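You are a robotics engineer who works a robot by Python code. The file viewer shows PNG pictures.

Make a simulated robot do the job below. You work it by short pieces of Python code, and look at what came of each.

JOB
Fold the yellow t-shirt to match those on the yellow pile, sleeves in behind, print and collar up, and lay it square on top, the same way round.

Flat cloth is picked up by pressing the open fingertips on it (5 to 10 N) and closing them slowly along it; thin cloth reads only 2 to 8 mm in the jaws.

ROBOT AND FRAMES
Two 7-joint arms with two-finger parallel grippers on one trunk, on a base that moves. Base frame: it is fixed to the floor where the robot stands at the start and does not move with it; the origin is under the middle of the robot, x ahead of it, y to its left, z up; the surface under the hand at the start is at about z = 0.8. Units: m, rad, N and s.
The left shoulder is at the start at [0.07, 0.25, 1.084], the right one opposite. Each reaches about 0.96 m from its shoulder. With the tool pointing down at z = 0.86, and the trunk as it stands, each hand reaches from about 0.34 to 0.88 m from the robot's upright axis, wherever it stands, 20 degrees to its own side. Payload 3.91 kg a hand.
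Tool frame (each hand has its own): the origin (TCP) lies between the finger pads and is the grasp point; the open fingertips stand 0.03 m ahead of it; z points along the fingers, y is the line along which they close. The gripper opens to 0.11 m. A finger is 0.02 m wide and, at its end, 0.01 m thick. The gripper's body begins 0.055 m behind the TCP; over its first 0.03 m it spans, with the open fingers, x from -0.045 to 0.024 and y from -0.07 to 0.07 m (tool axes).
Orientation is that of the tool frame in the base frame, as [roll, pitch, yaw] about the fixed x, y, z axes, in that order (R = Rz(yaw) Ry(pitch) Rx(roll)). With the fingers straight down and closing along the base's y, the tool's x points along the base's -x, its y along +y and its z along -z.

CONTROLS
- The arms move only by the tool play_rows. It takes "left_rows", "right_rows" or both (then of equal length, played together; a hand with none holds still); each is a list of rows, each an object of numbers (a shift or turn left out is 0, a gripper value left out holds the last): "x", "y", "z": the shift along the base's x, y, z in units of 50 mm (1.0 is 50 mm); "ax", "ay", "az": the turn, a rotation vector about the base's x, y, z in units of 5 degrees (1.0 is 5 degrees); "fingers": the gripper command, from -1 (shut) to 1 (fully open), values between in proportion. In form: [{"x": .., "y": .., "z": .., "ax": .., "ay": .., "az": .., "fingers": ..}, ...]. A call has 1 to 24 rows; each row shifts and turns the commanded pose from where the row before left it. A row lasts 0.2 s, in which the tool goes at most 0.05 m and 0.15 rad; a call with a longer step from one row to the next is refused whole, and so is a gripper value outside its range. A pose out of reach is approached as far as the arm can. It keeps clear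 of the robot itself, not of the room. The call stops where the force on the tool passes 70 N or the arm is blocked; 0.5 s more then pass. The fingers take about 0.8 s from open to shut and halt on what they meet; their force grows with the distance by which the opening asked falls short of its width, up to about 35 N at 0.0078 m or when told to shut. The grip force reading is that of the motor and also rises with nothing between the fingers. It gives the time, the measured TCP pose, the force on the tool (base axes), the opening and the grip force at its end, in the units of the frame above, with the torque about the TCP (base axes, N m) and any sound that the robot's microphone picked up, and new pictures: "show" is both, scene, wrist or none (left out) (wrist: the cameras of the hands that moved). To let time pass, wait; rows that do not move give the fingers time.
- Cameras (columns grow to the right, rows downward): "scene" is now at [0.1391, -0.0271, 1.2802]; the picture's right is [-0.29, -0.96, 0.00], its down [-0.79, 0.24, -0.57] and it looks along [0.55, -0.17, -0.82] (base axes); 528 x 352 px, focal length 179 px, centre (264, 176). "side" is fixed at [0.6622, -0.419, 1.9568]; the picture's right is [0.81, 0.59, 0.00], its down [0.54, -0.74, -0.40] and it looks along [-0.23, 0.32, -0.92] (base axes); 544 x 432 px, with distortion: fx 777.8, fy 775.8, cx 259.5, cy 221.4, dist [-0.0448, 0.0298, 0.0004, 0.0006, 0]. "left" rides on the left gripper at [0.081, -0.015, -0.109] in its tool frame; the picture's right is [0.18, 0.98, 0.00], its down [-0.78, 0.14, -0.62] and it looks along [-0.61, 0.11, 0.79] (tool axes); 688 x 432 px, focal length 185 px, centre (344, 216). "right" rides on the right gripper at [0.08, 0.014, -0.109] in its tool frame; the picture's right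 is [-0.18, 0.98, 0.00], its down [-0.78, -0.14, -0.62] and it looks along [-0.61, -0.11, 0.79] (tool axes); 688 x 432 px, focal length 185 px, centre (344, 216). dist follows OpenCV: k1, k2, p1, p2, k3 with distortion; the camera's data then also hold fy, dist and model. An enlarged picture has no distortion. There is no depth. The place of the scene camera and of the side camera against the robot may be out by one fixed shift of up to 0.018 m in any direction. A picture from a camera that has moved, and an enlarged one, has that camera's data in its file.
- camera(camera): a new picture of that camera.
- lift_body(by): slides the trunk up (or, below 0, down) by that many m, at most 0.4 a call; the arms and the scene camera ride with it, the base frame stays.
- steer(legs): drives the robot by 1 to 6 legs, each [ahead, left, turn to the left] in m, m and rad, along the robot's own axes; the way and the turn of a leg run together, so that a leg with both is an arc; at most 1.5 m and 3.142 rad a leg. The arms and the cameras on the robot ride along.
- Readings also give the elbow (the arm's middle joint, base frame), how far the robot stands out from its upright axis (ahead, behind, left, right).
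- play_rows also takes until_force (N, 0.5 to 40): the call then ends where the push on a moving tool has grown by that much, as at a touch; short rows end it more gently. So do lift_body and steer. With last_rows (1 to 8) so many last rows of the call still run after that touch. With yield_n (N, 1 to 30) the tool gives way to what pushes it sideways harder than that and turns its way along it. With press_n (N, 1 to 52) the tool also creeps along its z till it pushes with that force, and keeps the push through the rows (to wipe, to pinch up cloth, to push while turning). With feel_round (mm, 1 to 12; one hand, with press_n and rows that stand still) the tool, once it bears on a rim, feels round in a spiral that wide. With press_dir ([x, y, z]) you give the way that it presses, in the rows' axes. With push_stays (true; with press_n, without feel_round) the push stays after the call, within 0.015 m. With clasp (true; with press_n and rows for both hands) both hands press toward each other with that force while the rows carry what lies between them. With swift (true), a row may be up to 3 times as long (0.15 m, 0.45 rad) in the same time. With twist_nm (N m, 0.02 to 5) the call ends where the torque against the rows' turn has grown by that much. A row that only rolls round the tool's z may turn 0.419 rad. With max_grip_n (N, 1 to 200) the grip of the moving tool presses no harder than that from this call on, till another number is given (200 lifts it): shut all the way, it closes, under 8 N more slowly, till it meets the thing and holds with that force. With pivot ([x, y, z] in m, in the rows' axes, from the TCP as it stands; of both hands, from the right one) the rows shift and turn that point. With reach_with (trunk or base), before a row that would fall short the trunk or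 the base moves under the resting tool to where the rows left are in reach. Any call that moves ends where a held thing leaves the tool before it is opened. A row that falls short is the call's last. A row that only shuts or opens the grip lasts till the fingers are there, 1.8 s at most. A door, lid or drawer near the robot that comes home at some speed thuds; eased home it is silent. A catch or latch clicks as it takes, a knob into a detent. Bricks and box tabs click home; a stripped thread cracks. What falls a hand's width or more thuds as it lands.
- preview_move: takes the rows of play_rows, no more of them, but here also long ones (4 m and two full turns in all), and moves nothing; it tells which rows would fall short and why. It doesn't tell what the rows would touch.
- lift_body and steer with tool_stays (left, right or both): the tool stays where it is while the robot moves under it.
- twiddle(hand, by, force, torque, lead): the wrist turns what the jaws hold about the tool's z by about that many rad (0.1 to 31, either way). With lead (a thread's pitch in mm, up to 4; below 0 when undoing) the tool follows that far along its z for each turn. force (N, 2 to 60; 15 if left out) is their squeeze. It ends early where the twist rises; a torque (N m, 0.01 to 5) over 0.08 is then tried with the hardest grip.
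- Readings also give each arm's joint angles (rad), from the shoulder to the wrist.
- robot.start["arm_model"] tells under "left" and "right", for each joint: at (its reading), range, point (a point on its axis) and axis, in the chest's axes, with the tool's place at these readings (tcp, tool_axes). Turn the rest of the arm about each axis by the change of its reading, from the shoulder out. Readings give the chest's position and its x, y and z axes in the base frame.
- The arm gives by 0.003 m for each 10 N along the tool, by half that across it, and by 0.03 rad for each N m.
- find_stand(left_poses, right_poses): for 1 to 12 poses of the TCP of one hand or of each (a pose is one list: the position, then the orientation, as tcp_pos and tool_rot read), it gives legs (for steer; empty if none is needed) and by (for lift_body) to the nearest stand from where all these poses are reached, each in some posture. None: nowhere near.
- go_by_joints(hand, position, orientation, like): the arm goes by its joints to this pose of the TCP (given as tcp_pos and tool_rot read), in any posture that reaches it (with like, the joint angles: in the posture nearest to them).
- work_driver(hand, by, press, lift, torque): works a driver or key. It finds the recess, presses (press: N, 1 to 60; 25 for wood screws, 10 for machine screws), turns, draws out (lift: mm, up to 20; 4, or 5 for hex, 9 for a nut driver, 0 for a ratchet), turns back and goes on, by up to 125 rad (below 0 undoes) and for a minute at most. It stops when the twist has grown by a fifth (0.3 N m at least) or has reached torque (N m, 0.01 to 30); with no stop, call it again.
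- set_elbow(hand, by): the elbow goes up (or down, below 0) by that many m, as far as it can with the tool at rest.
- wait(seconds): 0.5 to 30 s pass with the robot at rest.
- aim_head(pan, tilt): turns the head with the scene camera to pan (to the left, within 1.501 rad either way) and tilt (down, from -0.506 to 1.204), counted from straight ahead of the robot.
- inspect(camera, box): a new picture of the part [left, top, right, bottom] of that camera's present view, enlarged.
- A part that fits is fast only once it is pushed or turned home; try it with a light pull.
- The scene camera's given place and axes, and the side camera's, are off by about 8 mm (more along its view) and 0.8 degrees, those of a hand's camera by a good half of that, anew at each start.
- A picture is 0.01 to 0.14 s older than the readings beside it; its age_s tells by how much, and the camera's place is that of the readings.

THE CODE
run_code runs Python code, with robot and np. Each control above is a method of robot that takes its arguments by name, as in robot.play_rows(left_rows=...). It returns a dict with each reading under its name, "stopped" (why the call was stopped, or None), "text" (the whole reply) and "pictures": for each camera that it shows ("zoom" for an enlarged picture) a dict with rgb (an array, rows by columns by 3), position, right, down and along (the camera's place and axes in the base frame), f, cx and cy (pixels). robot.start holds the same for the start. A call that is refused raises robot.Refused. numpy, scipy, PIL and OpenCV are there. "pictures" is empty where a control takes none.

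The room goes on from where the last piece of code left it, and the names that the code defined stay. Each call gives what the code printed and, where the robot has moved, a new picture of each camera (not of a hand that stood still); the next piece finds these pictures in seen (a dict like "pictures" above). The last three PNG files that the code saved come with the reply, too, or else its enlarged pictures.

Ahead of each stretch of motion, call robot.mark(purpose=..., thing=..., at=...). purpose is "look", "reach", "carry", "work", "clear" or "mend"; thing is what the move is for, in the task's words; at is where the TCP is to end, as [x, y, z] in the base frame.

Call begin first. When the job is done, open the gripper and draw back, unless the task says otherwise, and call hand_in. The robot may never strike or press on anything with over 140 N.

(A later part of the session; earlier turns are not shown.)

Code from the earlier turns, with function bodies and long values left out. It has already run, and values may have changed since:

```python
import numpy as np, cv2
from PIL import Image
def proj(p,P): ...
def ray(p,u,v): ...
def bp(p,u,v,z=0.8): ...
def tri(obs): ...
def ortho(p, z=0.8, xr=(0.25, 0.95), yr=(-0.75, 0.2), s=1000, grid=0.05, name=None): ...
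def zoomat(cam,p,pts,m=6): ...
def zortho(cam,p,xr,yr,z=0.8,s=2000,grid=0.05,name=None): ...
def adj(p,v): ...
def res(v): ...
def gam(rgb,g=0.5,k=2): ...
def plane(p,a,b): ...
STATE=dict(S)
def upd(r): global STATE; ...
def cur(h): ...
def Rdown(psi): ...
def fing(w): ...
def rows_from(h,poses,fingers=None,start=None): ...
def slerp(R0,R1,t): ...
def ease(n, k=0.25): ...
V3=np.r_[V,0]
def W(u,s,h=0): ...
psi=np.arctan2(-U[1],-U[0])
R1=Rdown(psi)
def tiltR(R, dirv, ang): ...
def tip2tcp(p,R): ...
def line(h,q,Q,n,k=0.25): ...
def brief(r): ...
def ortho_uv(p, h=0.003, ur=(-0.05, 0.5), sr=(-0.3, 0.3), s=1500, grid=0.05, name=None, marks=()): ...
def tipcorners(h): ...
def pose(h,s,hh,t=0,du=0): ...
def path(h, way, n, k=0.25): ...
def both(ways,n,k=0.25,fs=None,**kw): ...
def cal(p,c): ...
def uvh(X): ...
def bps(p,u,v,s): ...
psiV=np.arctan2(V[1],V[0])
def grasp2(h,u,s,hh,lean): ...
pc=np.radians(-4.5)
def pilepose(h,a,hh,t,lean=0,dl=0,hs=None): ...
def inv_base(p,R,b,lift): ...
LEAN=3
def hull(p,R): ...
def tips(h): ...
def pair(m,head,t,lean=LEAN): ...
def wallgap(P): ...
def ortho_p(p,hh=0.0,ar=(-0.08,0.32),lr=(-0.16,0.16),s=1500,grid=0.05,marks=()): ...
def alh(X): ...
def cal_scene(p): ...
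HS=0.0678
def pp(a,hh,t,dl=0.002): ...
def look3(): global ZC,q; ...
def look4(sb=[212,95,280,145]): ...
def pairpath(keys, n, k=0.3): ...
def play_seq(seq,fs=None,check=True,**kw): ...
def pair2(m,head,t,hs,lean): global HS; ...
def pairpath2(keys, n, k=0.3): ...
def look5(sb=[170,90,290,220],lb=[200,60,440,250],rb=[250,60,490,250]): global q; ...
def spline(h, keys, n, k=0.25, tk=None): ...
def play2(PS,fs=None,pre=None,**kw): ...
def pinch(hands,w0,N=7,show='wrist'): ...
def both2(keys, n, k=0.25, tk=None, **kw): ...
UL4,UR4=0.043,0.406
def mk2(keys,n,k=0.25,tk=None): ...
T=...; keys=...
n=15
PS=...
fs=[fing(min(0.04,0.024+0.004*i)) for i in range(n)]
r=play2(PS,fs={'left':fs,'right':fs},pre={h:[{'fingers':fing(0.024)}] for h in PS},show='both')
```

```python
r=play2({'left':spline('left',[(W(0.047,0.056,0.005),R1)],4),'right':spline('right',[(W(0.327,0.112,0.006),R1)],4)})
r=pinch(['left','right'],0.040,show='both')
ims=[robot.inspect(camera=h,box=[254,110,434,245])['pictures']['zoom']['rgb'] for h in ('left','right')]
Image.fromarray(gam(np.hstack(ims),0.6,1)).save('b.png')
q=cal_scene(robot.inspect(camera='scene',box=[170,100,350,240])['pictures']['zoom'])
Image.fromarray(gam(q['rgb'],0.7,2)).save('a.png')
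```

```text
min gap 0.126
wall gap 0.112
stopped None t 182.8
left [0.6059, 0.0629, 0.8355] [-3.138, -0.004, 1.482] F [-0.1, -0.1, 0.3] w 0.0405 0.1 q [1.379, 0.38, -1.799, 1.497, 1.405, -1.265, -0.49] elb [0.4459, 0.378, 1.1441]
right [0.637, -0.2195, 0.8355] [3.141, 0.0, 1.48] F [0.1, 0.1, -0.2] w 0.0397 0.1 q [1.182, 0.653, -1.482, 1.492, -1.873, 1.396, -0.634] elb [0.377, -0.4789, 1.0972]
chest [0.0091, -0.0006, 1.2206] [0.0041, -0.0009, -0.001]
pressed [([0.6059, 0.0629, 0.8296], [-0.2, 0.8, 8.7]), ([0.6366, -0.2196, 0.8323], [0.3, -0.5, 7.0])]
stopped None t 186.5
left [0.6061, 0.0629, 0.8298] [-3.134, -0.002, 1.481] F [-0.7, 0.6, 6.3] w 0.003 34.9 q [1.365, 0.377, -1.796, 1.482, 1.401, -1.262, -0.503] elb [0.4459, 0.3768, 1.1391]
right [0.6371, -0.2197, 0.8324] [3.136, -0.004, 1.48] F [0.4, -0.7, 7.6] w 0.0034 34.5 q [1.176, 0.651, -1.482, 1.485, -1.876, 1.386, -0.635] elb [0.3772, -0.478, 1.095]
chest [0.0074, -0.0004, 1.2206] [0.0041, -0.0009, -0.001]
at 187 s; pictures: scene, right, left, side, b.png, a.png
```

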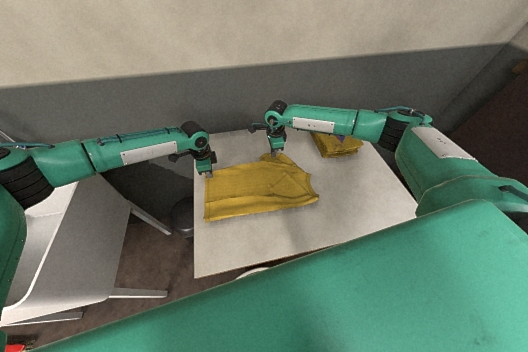

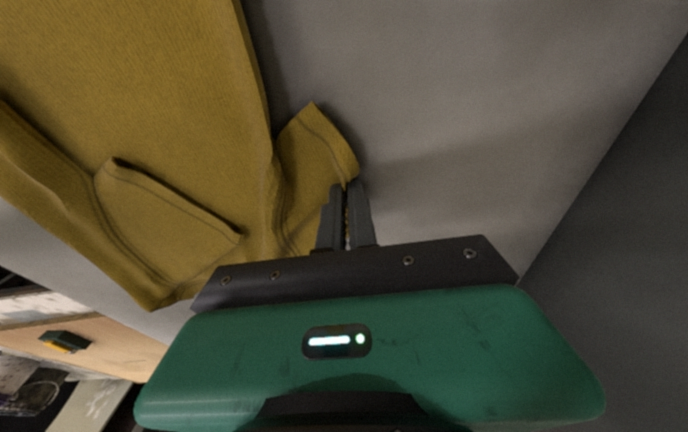

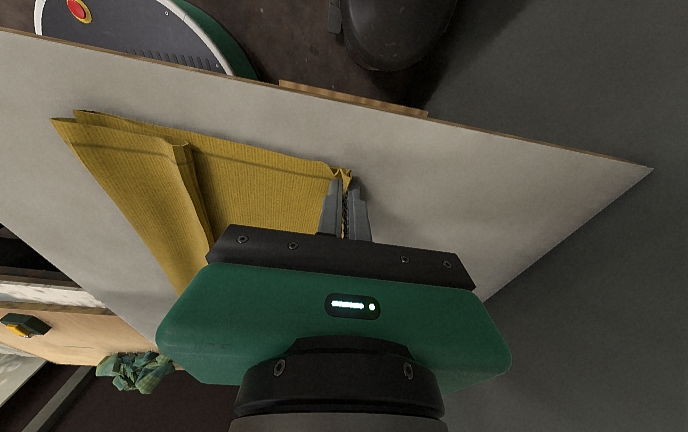

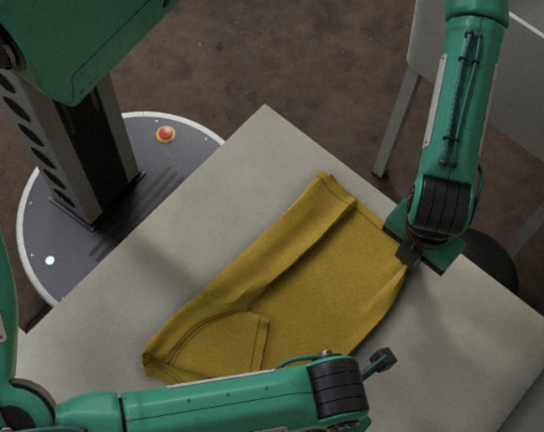

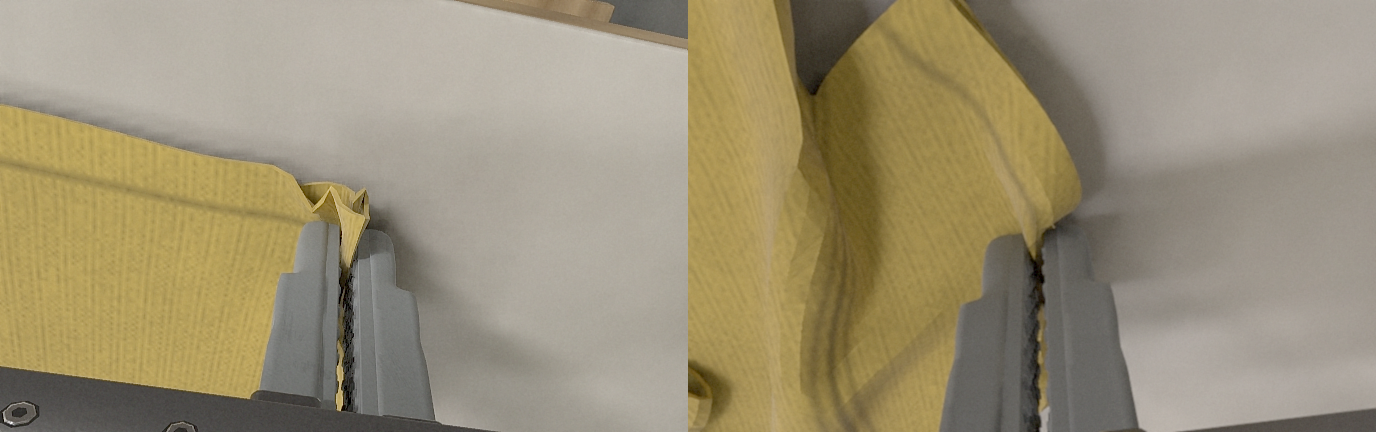

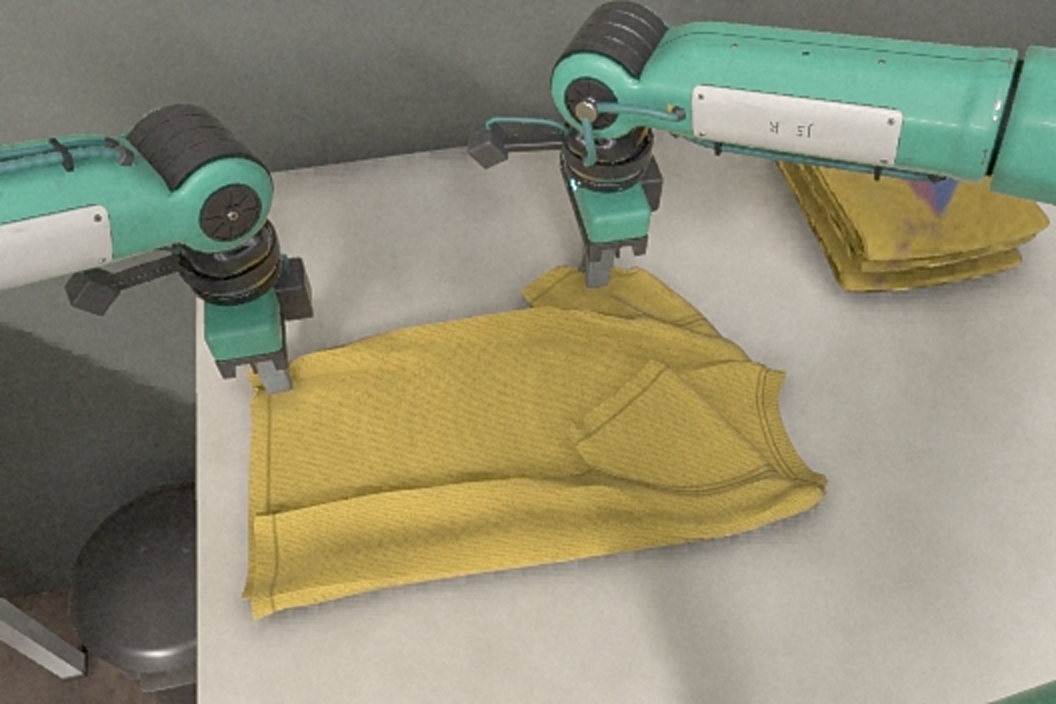

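```python
def Rt(t): return tiltR(R1,V3,np.radians(t))
n=14
PS={'left':spline('left',[(W(0.045,0.062,0.02),R1),(W(0.044,0.052,0.036),R1),(W(0.044,0.032,0.045),Rt(5))],n,tk=[0,0.3,0.65,1]),
    'right':spline('right',[(W(0.336,0.142,0.05),R1),(W(0.34,0.098,0.10),R1),(W(0.34,0.03,0.115),Rt(5))],n,tk=[0,0.3,0.65,1])}
robot.mark(purpose='work',thing='yellow t-shirt: fold the far side and sleeve onto the back',at=[float(x) for x in tip2tcp(W(0.34,-0.078,0.022),R1)])
r=play2(PS,show='both')
if r is not None:
    PG=r['pictures']; c,b=look5(sb=[170,100,350,240],lb=[150,70,450,250],rb=[120,0,480,260])
    ortho_uv(cal(robot.camera(camera='side')['pictures']['side'],'side'),h=0.005,ur=(-0.05,0.5),sr=(-0.22,0.25),name='a.png');
```

```text
min gap 0.126
wall gap 0.083
stopped None t 189.7
left [0.5803, 0.0695, 0.8717] [3.051, 0.002, 1.482] F [-0.3, 0.1, -0.3] w 0.003 34.3 q [1.421, 0.461, -1.785, 1.698, 1.304, -1.278, -0.354] elb [0.4381, 0.408, 1.162]
right [0.5511, -0.2257, 0.9413] [3.067, 0.005, 1.48] F [-0.1, 0.2, -0.4] w 0.0032 35.4 q [1.267, 0.848, -1.426, 1.939, -1.862, 1.538, -0.407] elb [0.3391, -0.538, 1.14]
chest [0.0088, -0.0007, 1.2206] [0.0041, -0.0009, -0.001]
at 190 s; pictures: scene, right, left, side, b.png, c.png, a.png
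```

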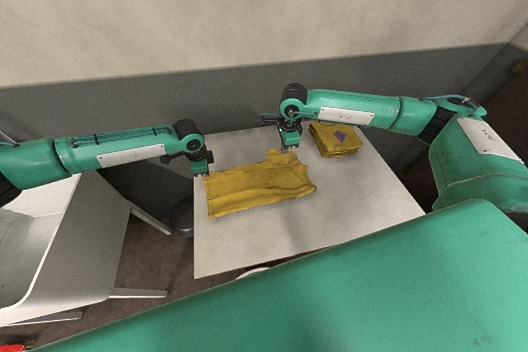

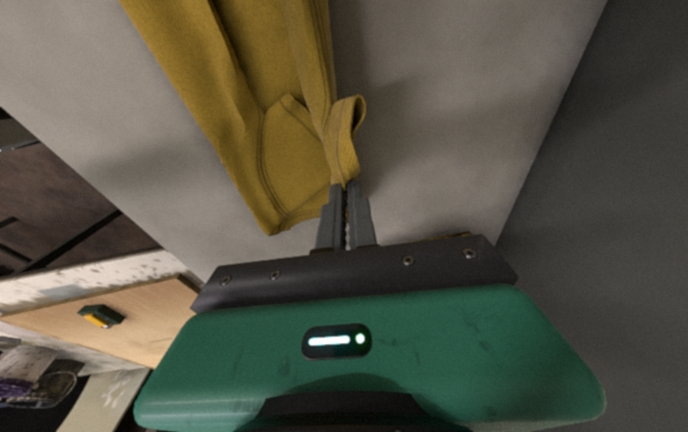

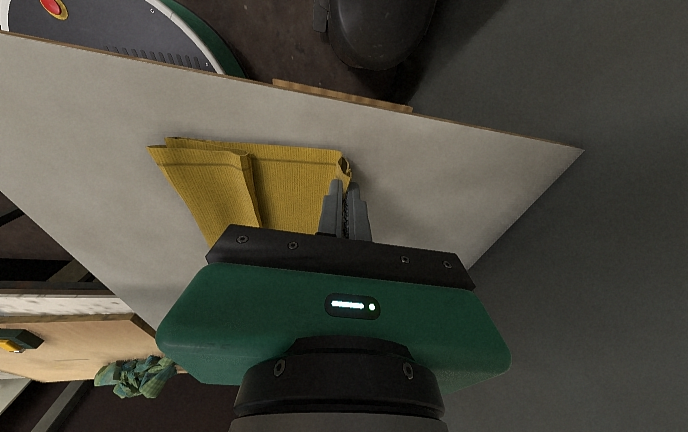

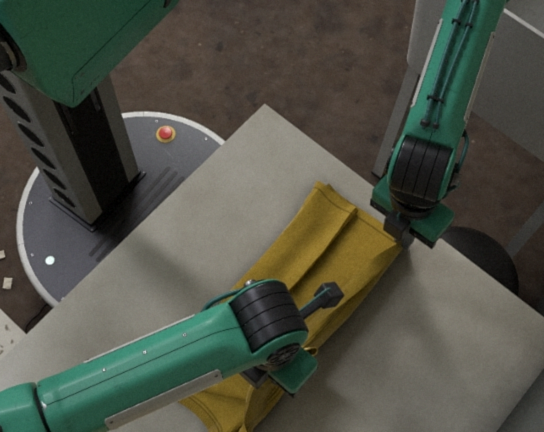

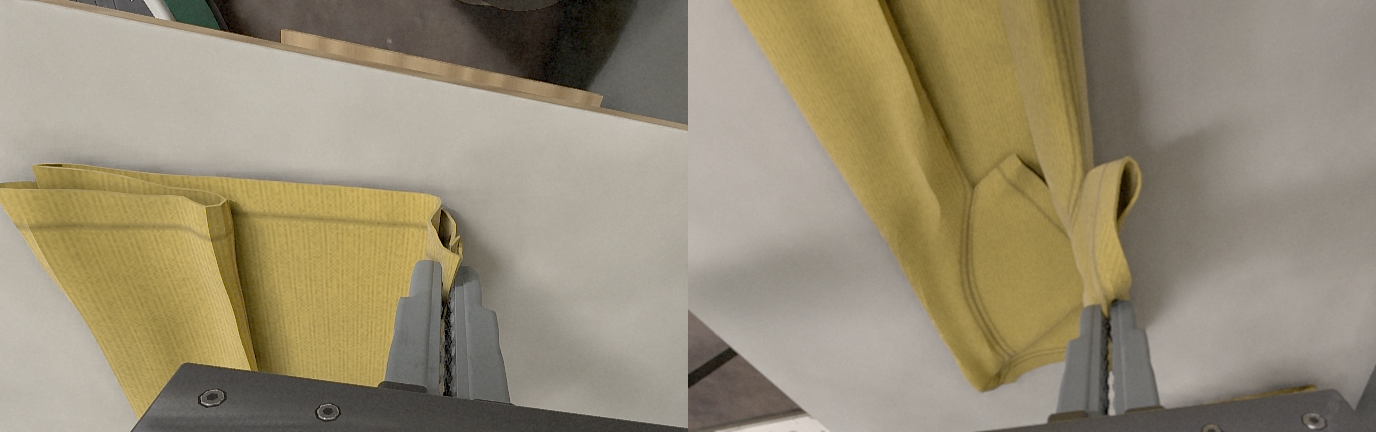

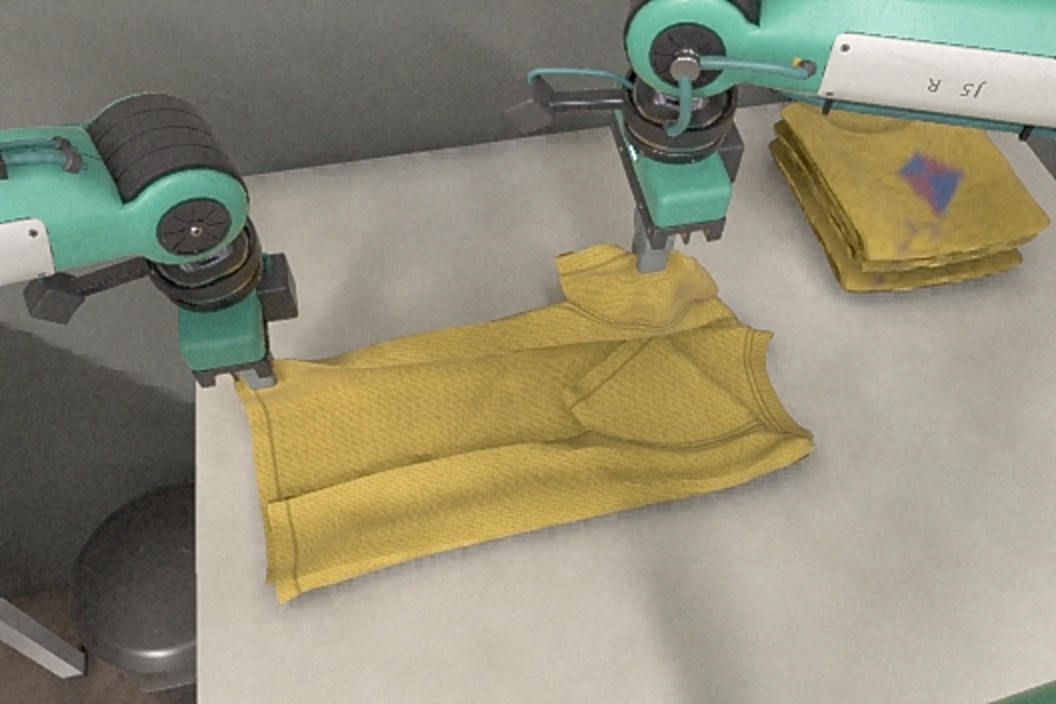

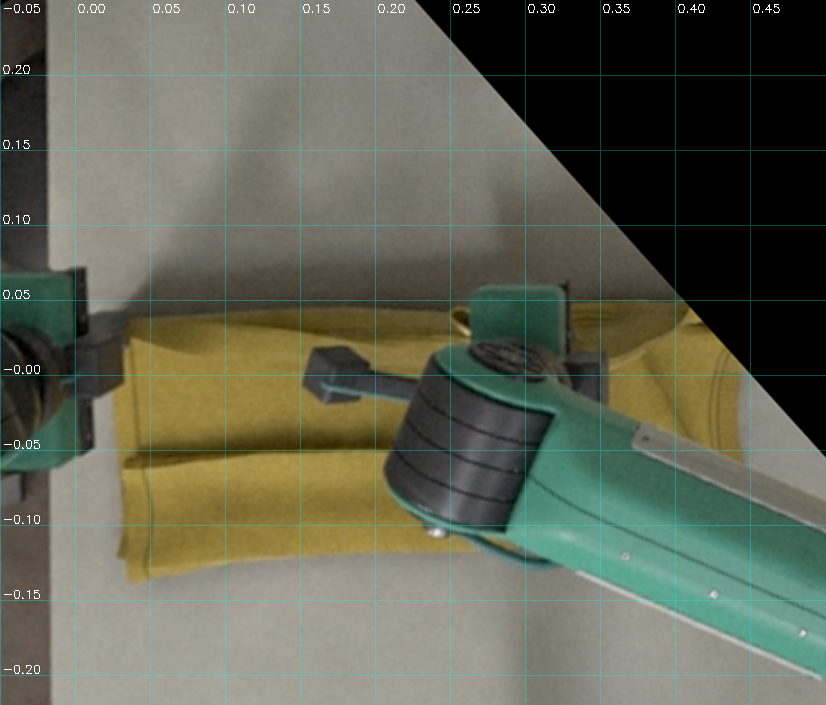

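```python
n=7
PS={'left':spline('left',[(W(0.043,0.04,0.058),Rt(5))],n),
    'right':spline('right',[(W(0.345,0.055,0.145),Rt(5))],n)}
r=play2(PS,show='both')
if r is not None:
    PG=r['pictures']; c,b=look5(sb=[170,100,350,240],lb=[150,70,450,250],rb=[120,0,480,260])
    Image.fromarray(np.vstack([ortho_uv(q,h=0.005,ur=(-0.05,0.5),sr=(-0.18,0.15)),ortho_uv(cal(robot.camera(camera='side')['pictures']['side'],'side'),h=0.005,ur=(-0.05,0.5),sr=(-0.18,0.15))])).save('a.png')
```

```text
min gap 0.15
wall gap 0.178
stopped None t 191.9
left [0.5874, 0.0696, 0.8872] [3.051, 0.0, 1.482] F [-0.3, -0.6, -0.4] w 0.003 34.9 q [1.457, 0.459, -1.785, 1.693, 1.342, -1.285, -0.368] elb [0.4403, 0.408, 1.173]
right [0.5754, -0.2332, 0.9748] [3.049, -0.002, 1.48] F [-0.2, 0.9, -0.8] w 0.0032 34.7 q [1.319, 0.841, -1.389, 1.89, -1.817, 1.573, -0.459] elb [0.3441, -0.5369, 1.1529]
chest [0.009, -0.0008, 1.2191] [0.0041, -0.0009, -0.001]
at 192 s; pictures: scene, right, left, side, b.png, c.png, a.png
```

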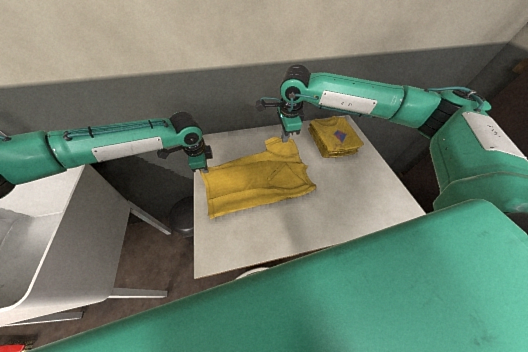

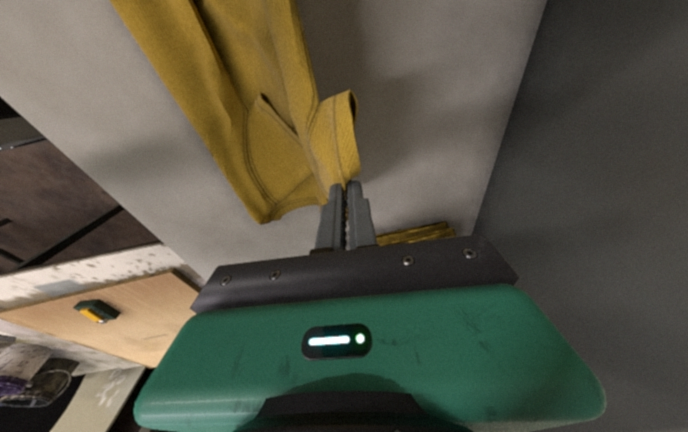

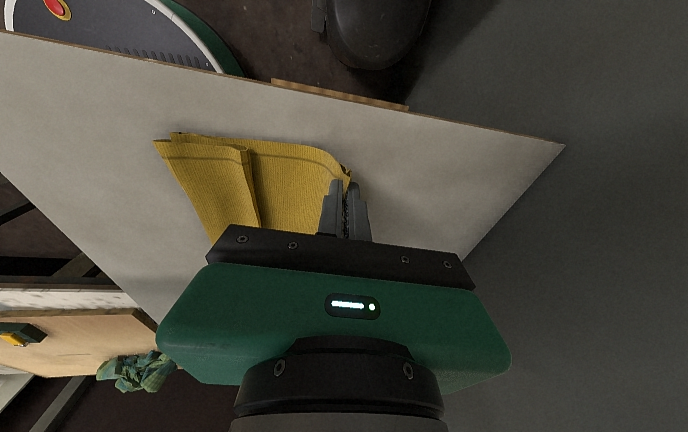

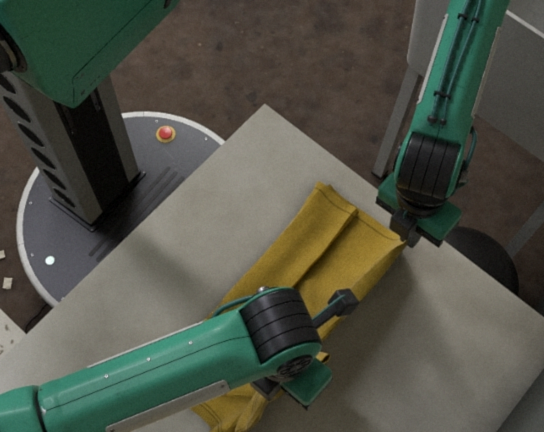

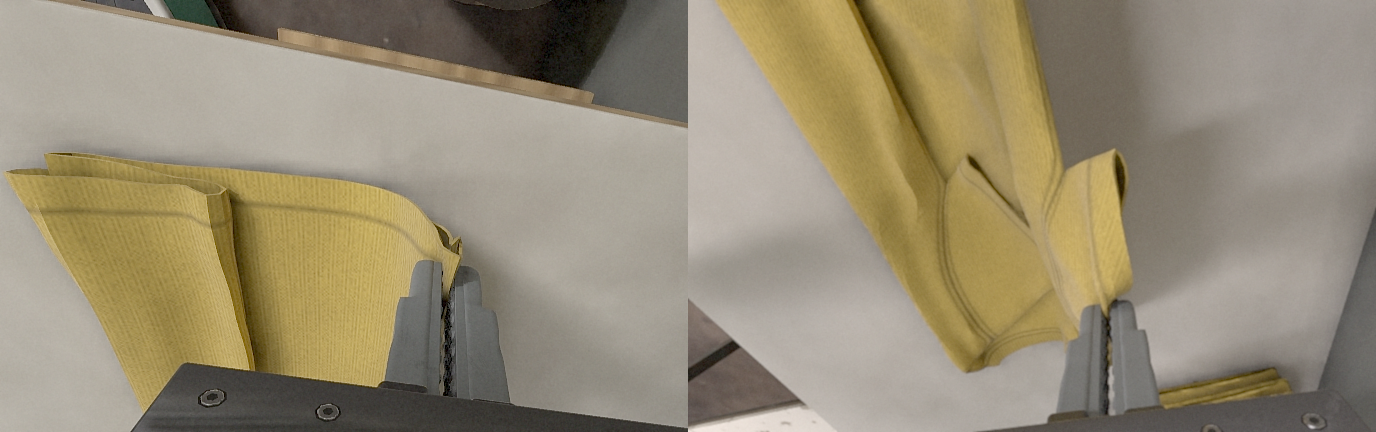

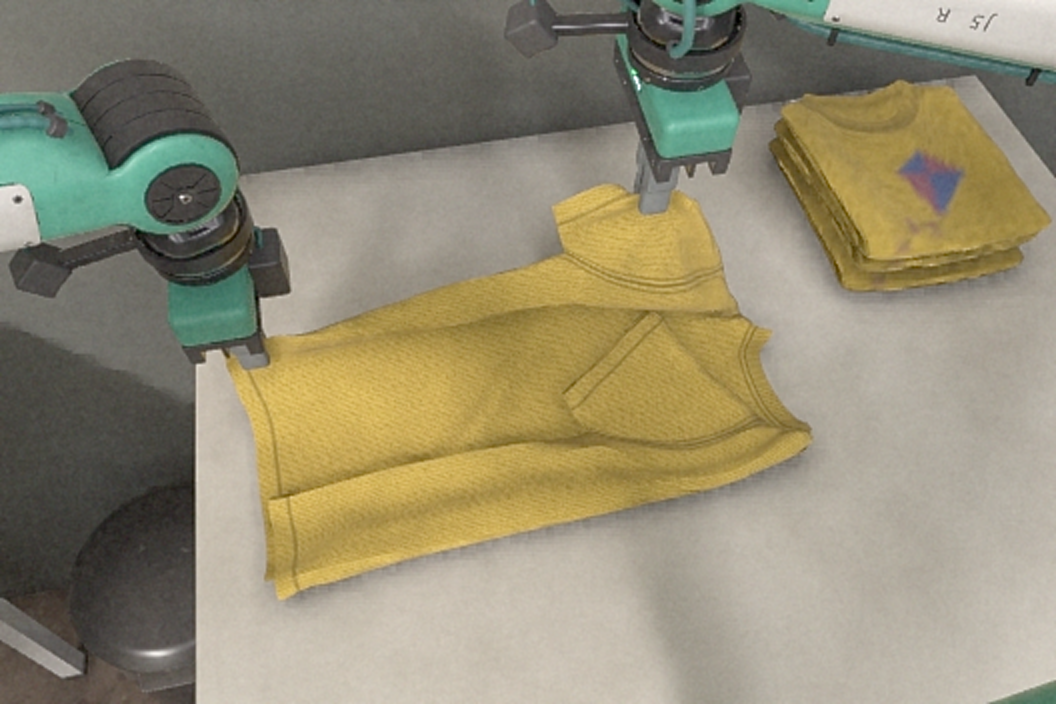

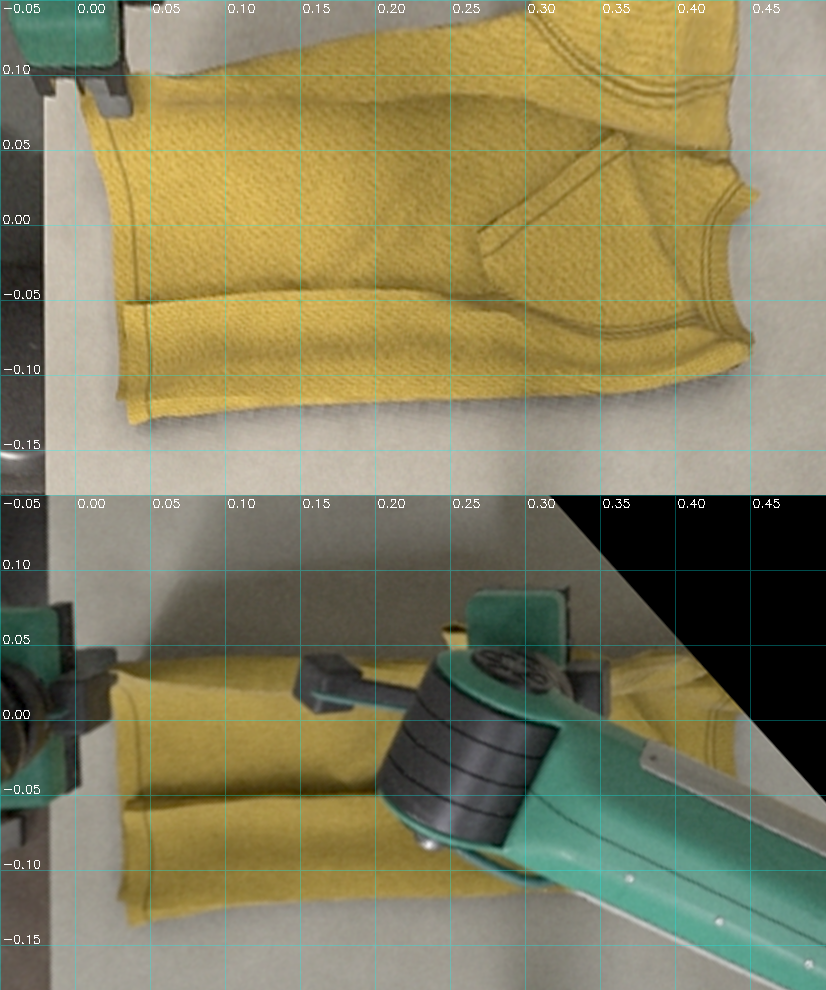

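```python
n=12
PS={'left':spline('left',[(W(0.044,0.05,0.045),Rt(8)),(W(0.044,0.04,0.036),Rt(18)),(W(0.044,0.026,0.021),Rt(28))],n,tk=[0,0.2,0.6,1]),
    'right':spline('right',[(W(0.342,0.056,0.122),Rt(8)),(W(0.34,-0.006,0.088),Rt(18)),(W(0.339,-0.05,0.032),Rt(28))],n,tk=[0,0.2,0.6,1])}
r=play2(PS,show='both')
if r is not None:
    PG=r['pictures']; c,b=look5(sb=[170,100,350,240],lb=[200,70,480,250],rb=[200,0,540,260])
    Image.fromarray(np.vstack([ortho_uv(q,h=0.012,ur=(-0.05,0.5),sr=(-0.18,0.15)),ortho_uv(cal(robot.camera(camera='side')['pictures']['side'],'side'),h=0.012,ur=(-0.05,0.5),sr=(-0.18,0.15))])).save('a.png')
```

```text
min gap 0.142
wall gap 0.178
stopped None t 194.8
left [0.5632, 0.0696, 0.8482] [2.653, 0.003, 1.48] F [-0.5, 0.1, -0.5] w 0.003 35.3 q [1.363, 0.508, -1.887, 1.916, 0.723, -1.21, 0.014] elb [0.4261, 0.426, 1.1399]
right [0.4606, -0.2163, 0.8592] [2.651, 0.0, 1.482] F [-0.9, 0.3, -0.4] w 0.0032 34.9 q [1.021, 0.944, -1.6, 2.292, -2.63, 1.407, -0.021] elb [0.284, -0.5641, 1.089]
chest [0.0079, -0.0006, 1.2202] [0.0041, -0.0009, -0.001]
at 195 s; pictures: scene, right, left, side, b.png, c.png, a.png
```

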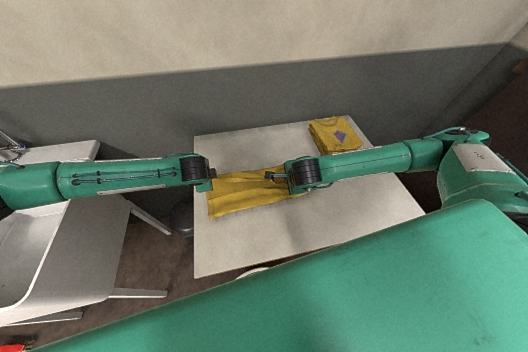

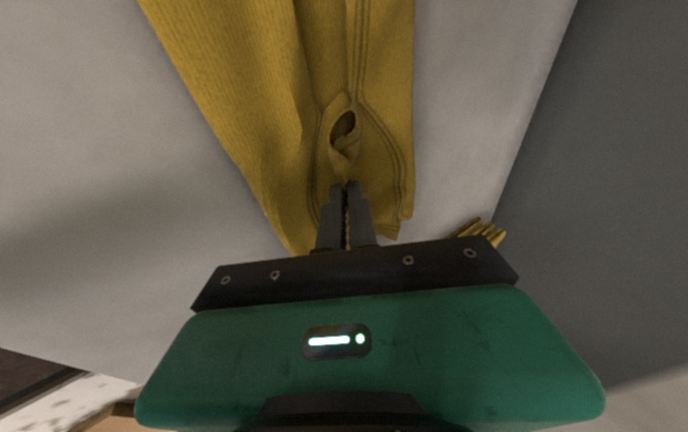

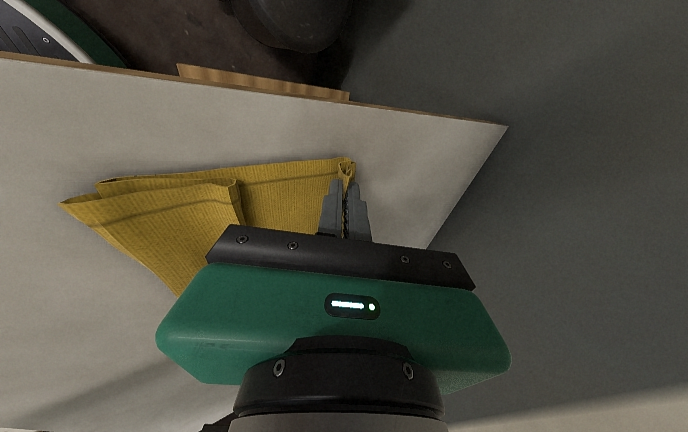

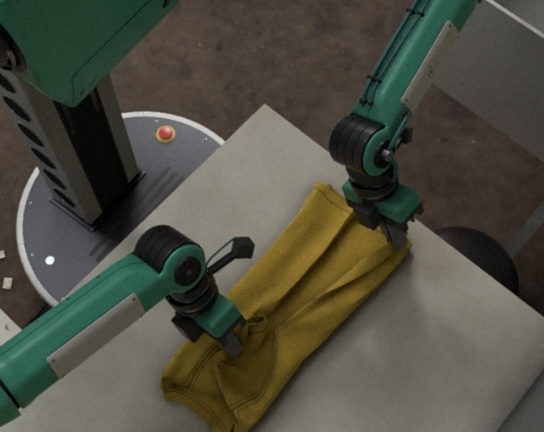

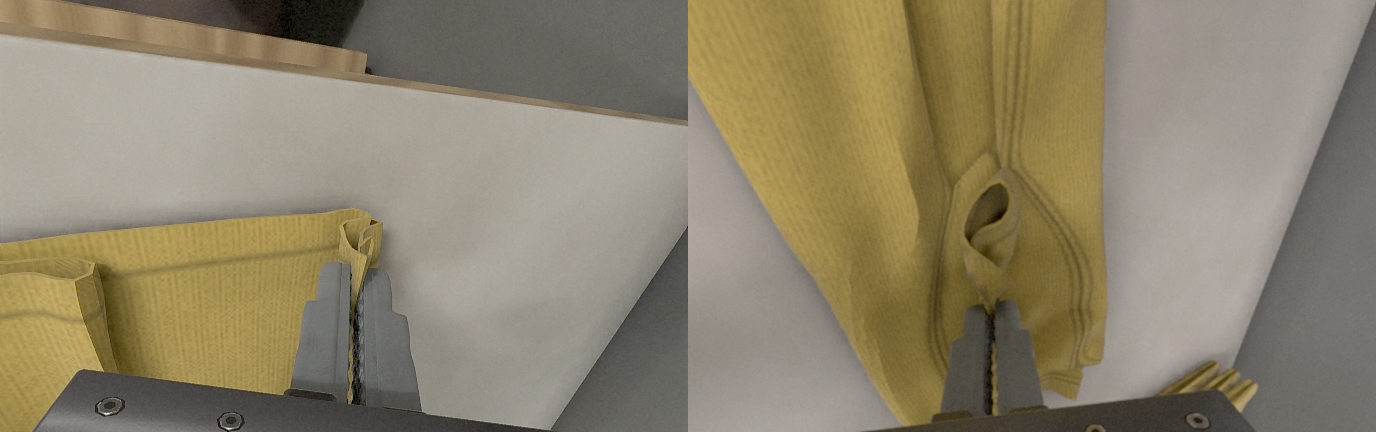

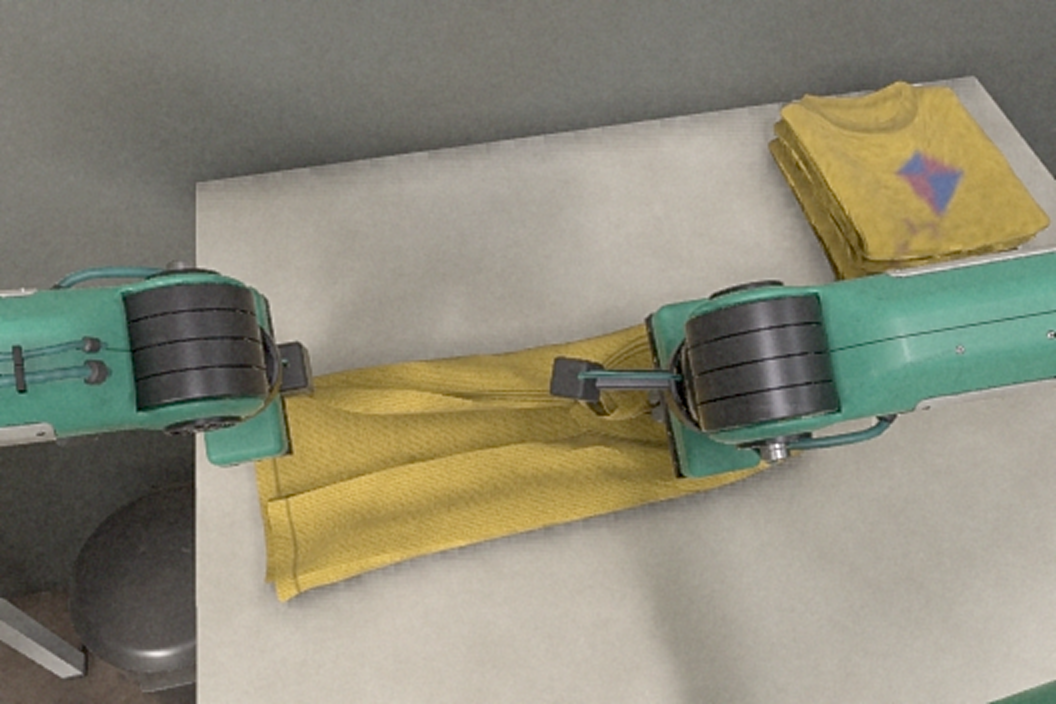

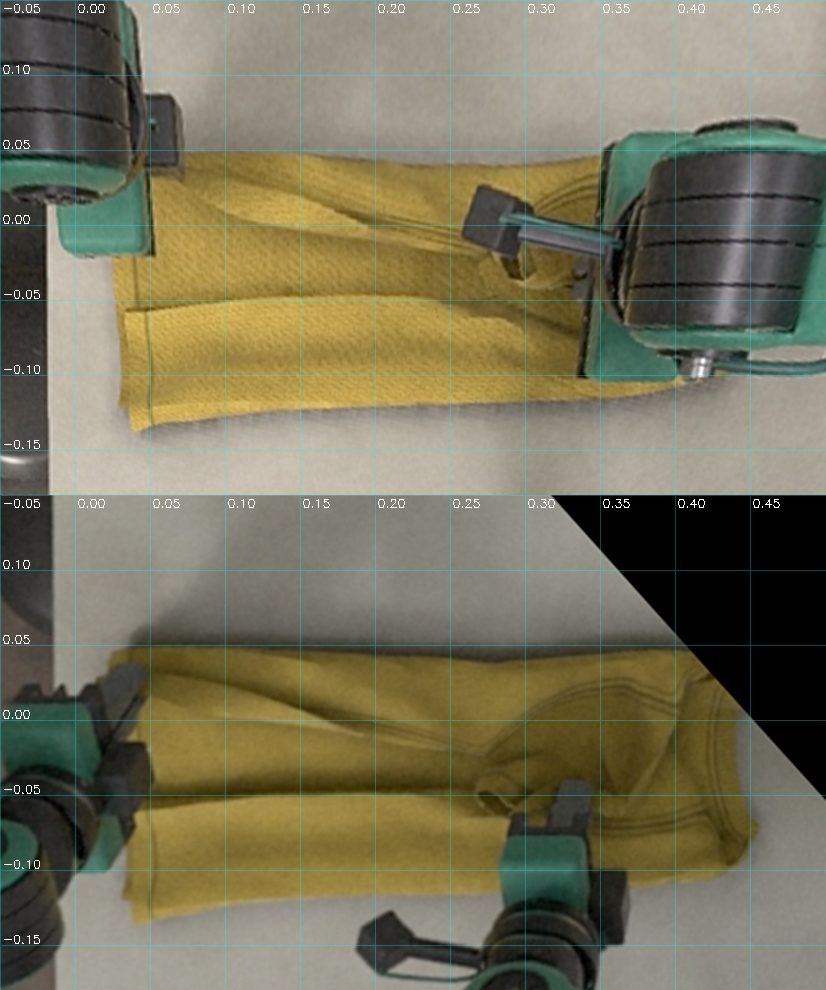

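```python
n=5
PS={'left':spline('left',[(W(0.044,0.011,0.019),Rt(40))],n),
    'right':spline('right',[(W(0.339,-0.032,0.027),Rt(30))],n)}
r=play2(PS)
if r is not None:
    robot.mark(purpose='clear',thing='yellow t-shirt: let go of the far side',at=[float(x) for x in tip2tcp(W(0.044,-0.04,0.09),R1)])
    n=7
    PS={'left':spline('left',[(W(0.044,-0.02,0.043),Rt(38)),(W(0.06,-0.05,0.10),Rt(15))],n,tk=[0,0.4,1]),
        'right':spline('right',[(W(0.339,-0.06,0.052),Rt(26)),(W(0.36,-0.07,0.11),Rt(10))],n,tk=[0,0.4,1])}
    fs=[fing(min(0.04,0.02+0.004*i)) for i in range(n)]
    r=play2(PS,fs={'left':fs,'right':fs},pre={h:[{'fingers':fing(0.02)}] for h in PS},show='both')
    if r is not None:
        PG=r['pictures']; c,b=look5(sb=[170,100,350,240],lb=[240,70,520,250],rb=[240,0,540,260])
        Image.fromarray(np.vstack([ortho_uv(q,h=0.012,ur=(-0.05,0.5),sr=(-0.18,0.15)),ortho_uv(cal(robot.camera(camera='side')['pictures']['side'],'side'),h=0.012,ur=(-0.05,0.5),sr=(-0.18,0.15))])).save('a.png')
```

```text
min gap 0.14
wall gap 0.257
stopped None t 196.3
left [0.5424, 0.0732, 0.8422] [2.445, -0.003, 1.481] F [-0.3, 0.2, -0.6] w 0.003 35.2 q [1.311, 0.52, -1.951, 2.018, 0.389, -1.292, 0.197] elb [0.4181, 0.4301, 1.1219]
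right [0.4774, -0.2175, 0.8528] [2.62, -0.002, 1.482] F [-0.9, 0.2, -0.2] w 0.0032 35.0 q [1.016, 0.934, -1.6, 2.25, -2.662, 1.375, -0.028] elb [0.286, -0.5609, 1.0862]
chest [0.0079, -0.0005, 1.2201] [0.0041, -0.0009, -0.001]
min gap 0.14
wall gap 0.299
stopped None t 203.9
left [0.4916, 0.0605, 0.9291] [2.876, -0.002, 1.485] F [-0.3, 0.2, -0.4] w 0.0399 0.1 q [1.475, 0.52, -1.775, 2.093, 1.096, -1.389, -0.002] elb [0.4308, 0.4289, 1.1831]
right [0.4474, -0.2368, 0.9385] [2.969, -0.001, 1.479] F [-0.7, 0.2, -0.3] w 0.0403 0.0 q [1.203, 1.018, -1.459, 2.302, -2.021, 1.51, -0.199] elb [0.283, -0.581, 1.142]
chest [0.0079, -0.0009, 1.2208] [0.0041, -0.0009, -0.001]
at 204 s; pictures: scene, right, left, side, b.png, c.png, a.png
```

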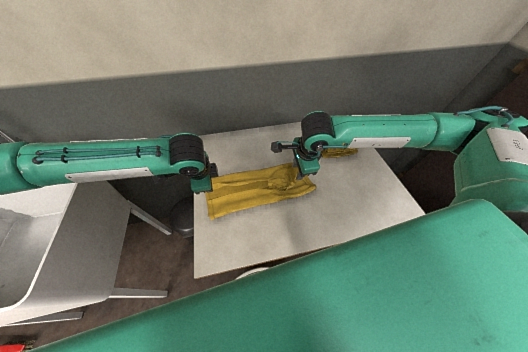

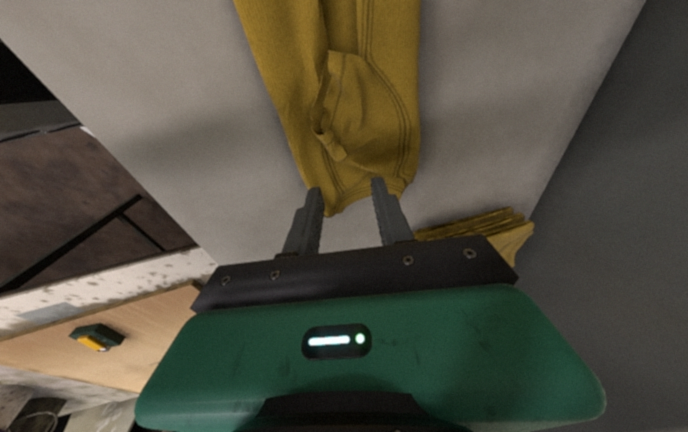

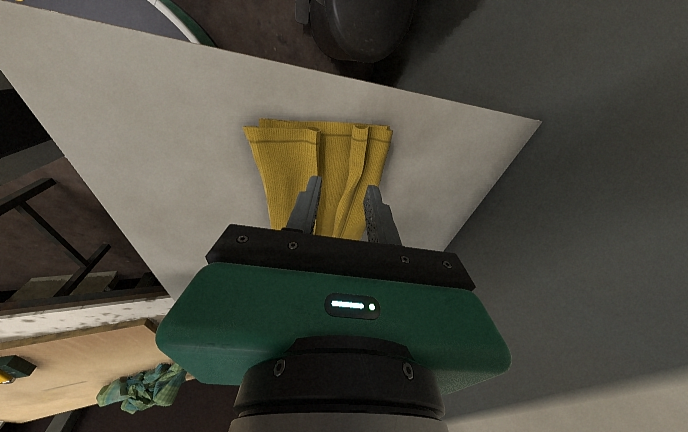

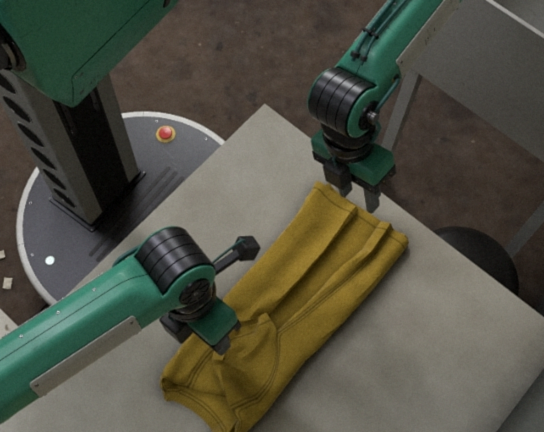

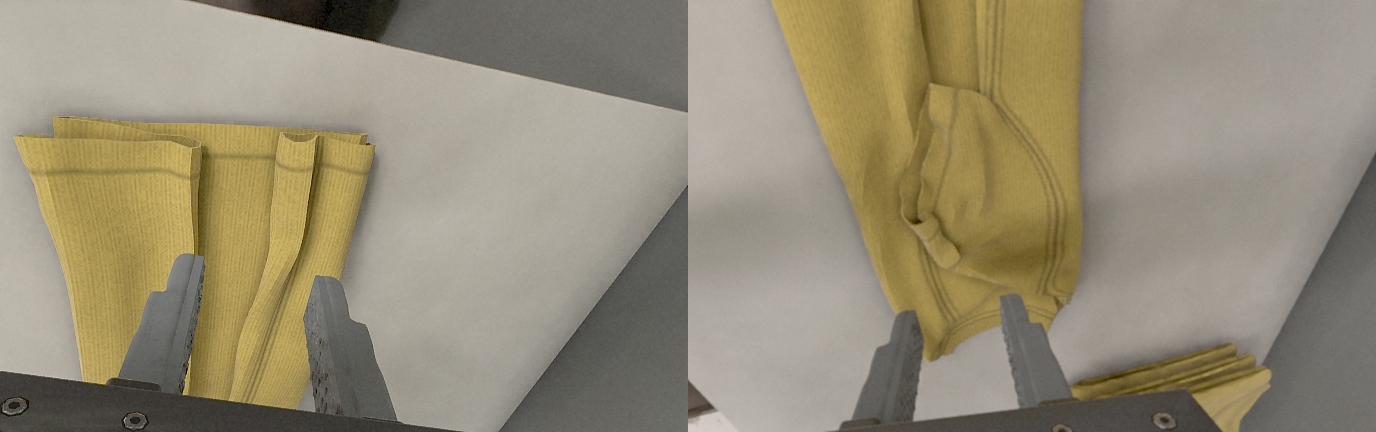

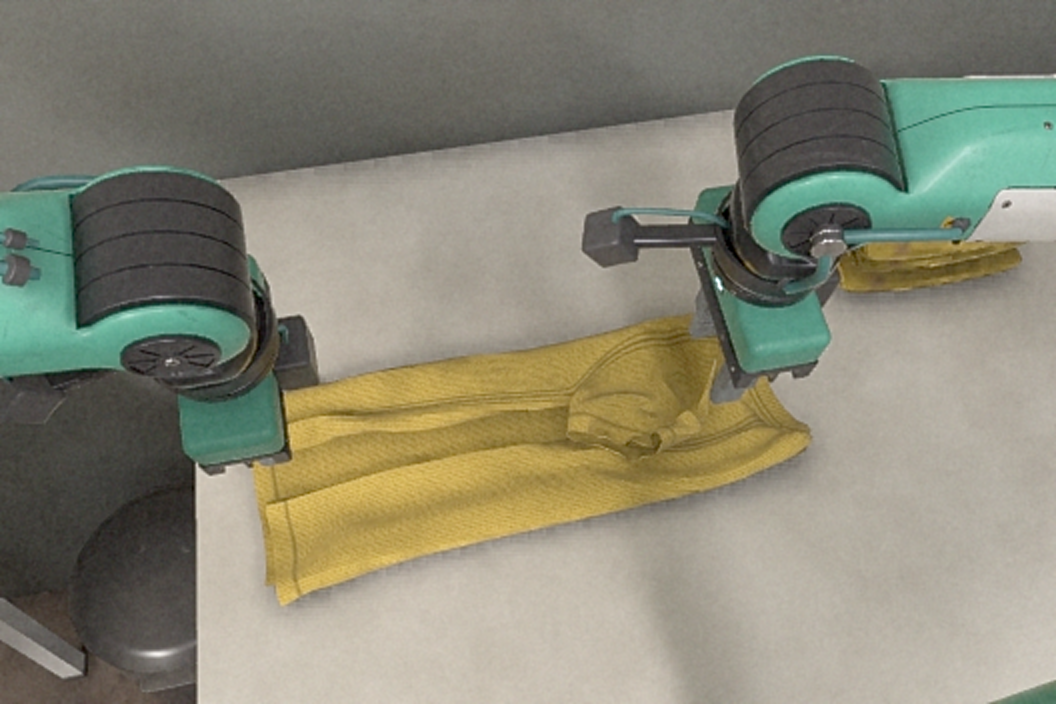

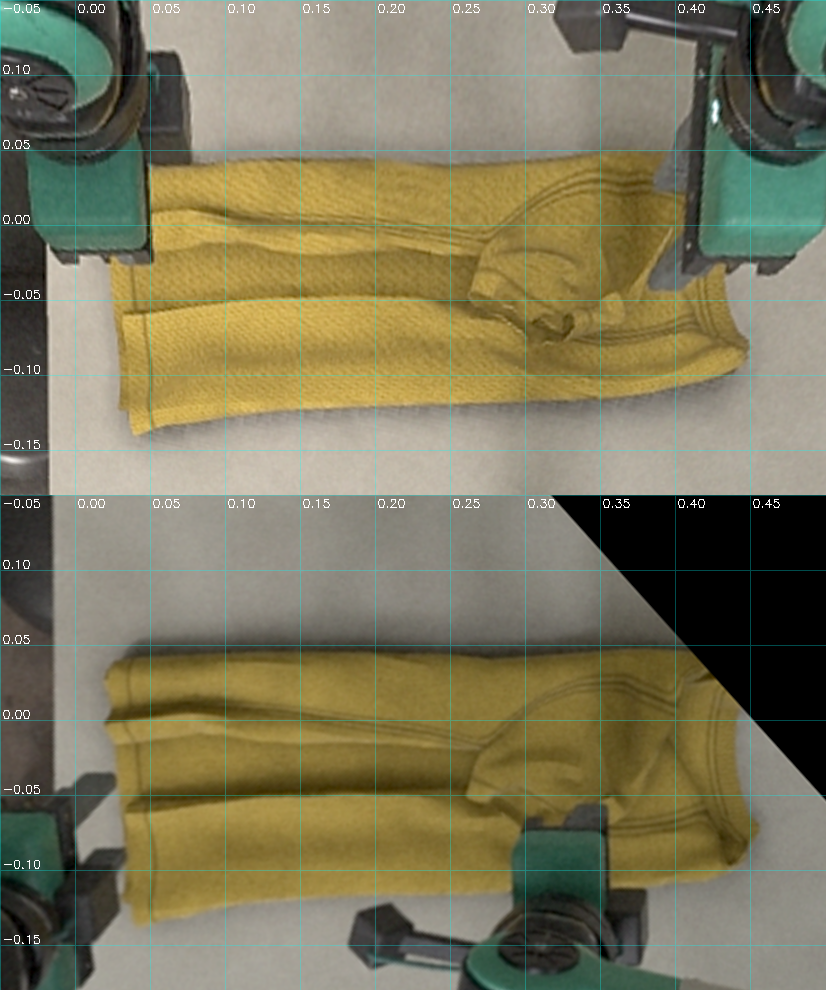

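```python
p=cal(robot.camera(camera='side')['pictures']['side'],'side')
Image.fromarray(gam(p['rgb'],0.75,2)).save('a.png')
ps=cal_scene(robot.camera(camera='scene')['pictures']['scene'])
Image.fromarray(gam(ps['rgb'],0.75,2)).save('b.png')
pz=cal(robot.inspect(camera='side',box=[120,40,400,300])['pictures']['zoom'],'side')
ortho_uv(pz,0.012,(-0.05,0.55),(-0.2,0.15),1800,name='c.png')
for h in ('left','right'): print(h,uvh(tips(h)),STATE[h+'_tool_rot'],STATE[h+'_joint angles'])
print(psi,psiV,pc,HS,LEAN)
```

```text
left [ 0.06035653 -0.04995049  0.10015194] [2.876, -0.002, 1.485] [1.475, 0.52, -1.775, 2.093, 1.096, -1.389, -0.002]
right [ 0.36049626 -0.06997777  0.10894573] [2.969, -0.001, 1.479] [1.203, 1.018, -1.459, 2.302, -2.021, 1.51, -0.199]
1.480813314640304 -0.0899830121545926 -0.07853981633974483 0.0678 3
at 204 s; pictures: a.png, b.png, c.png
```

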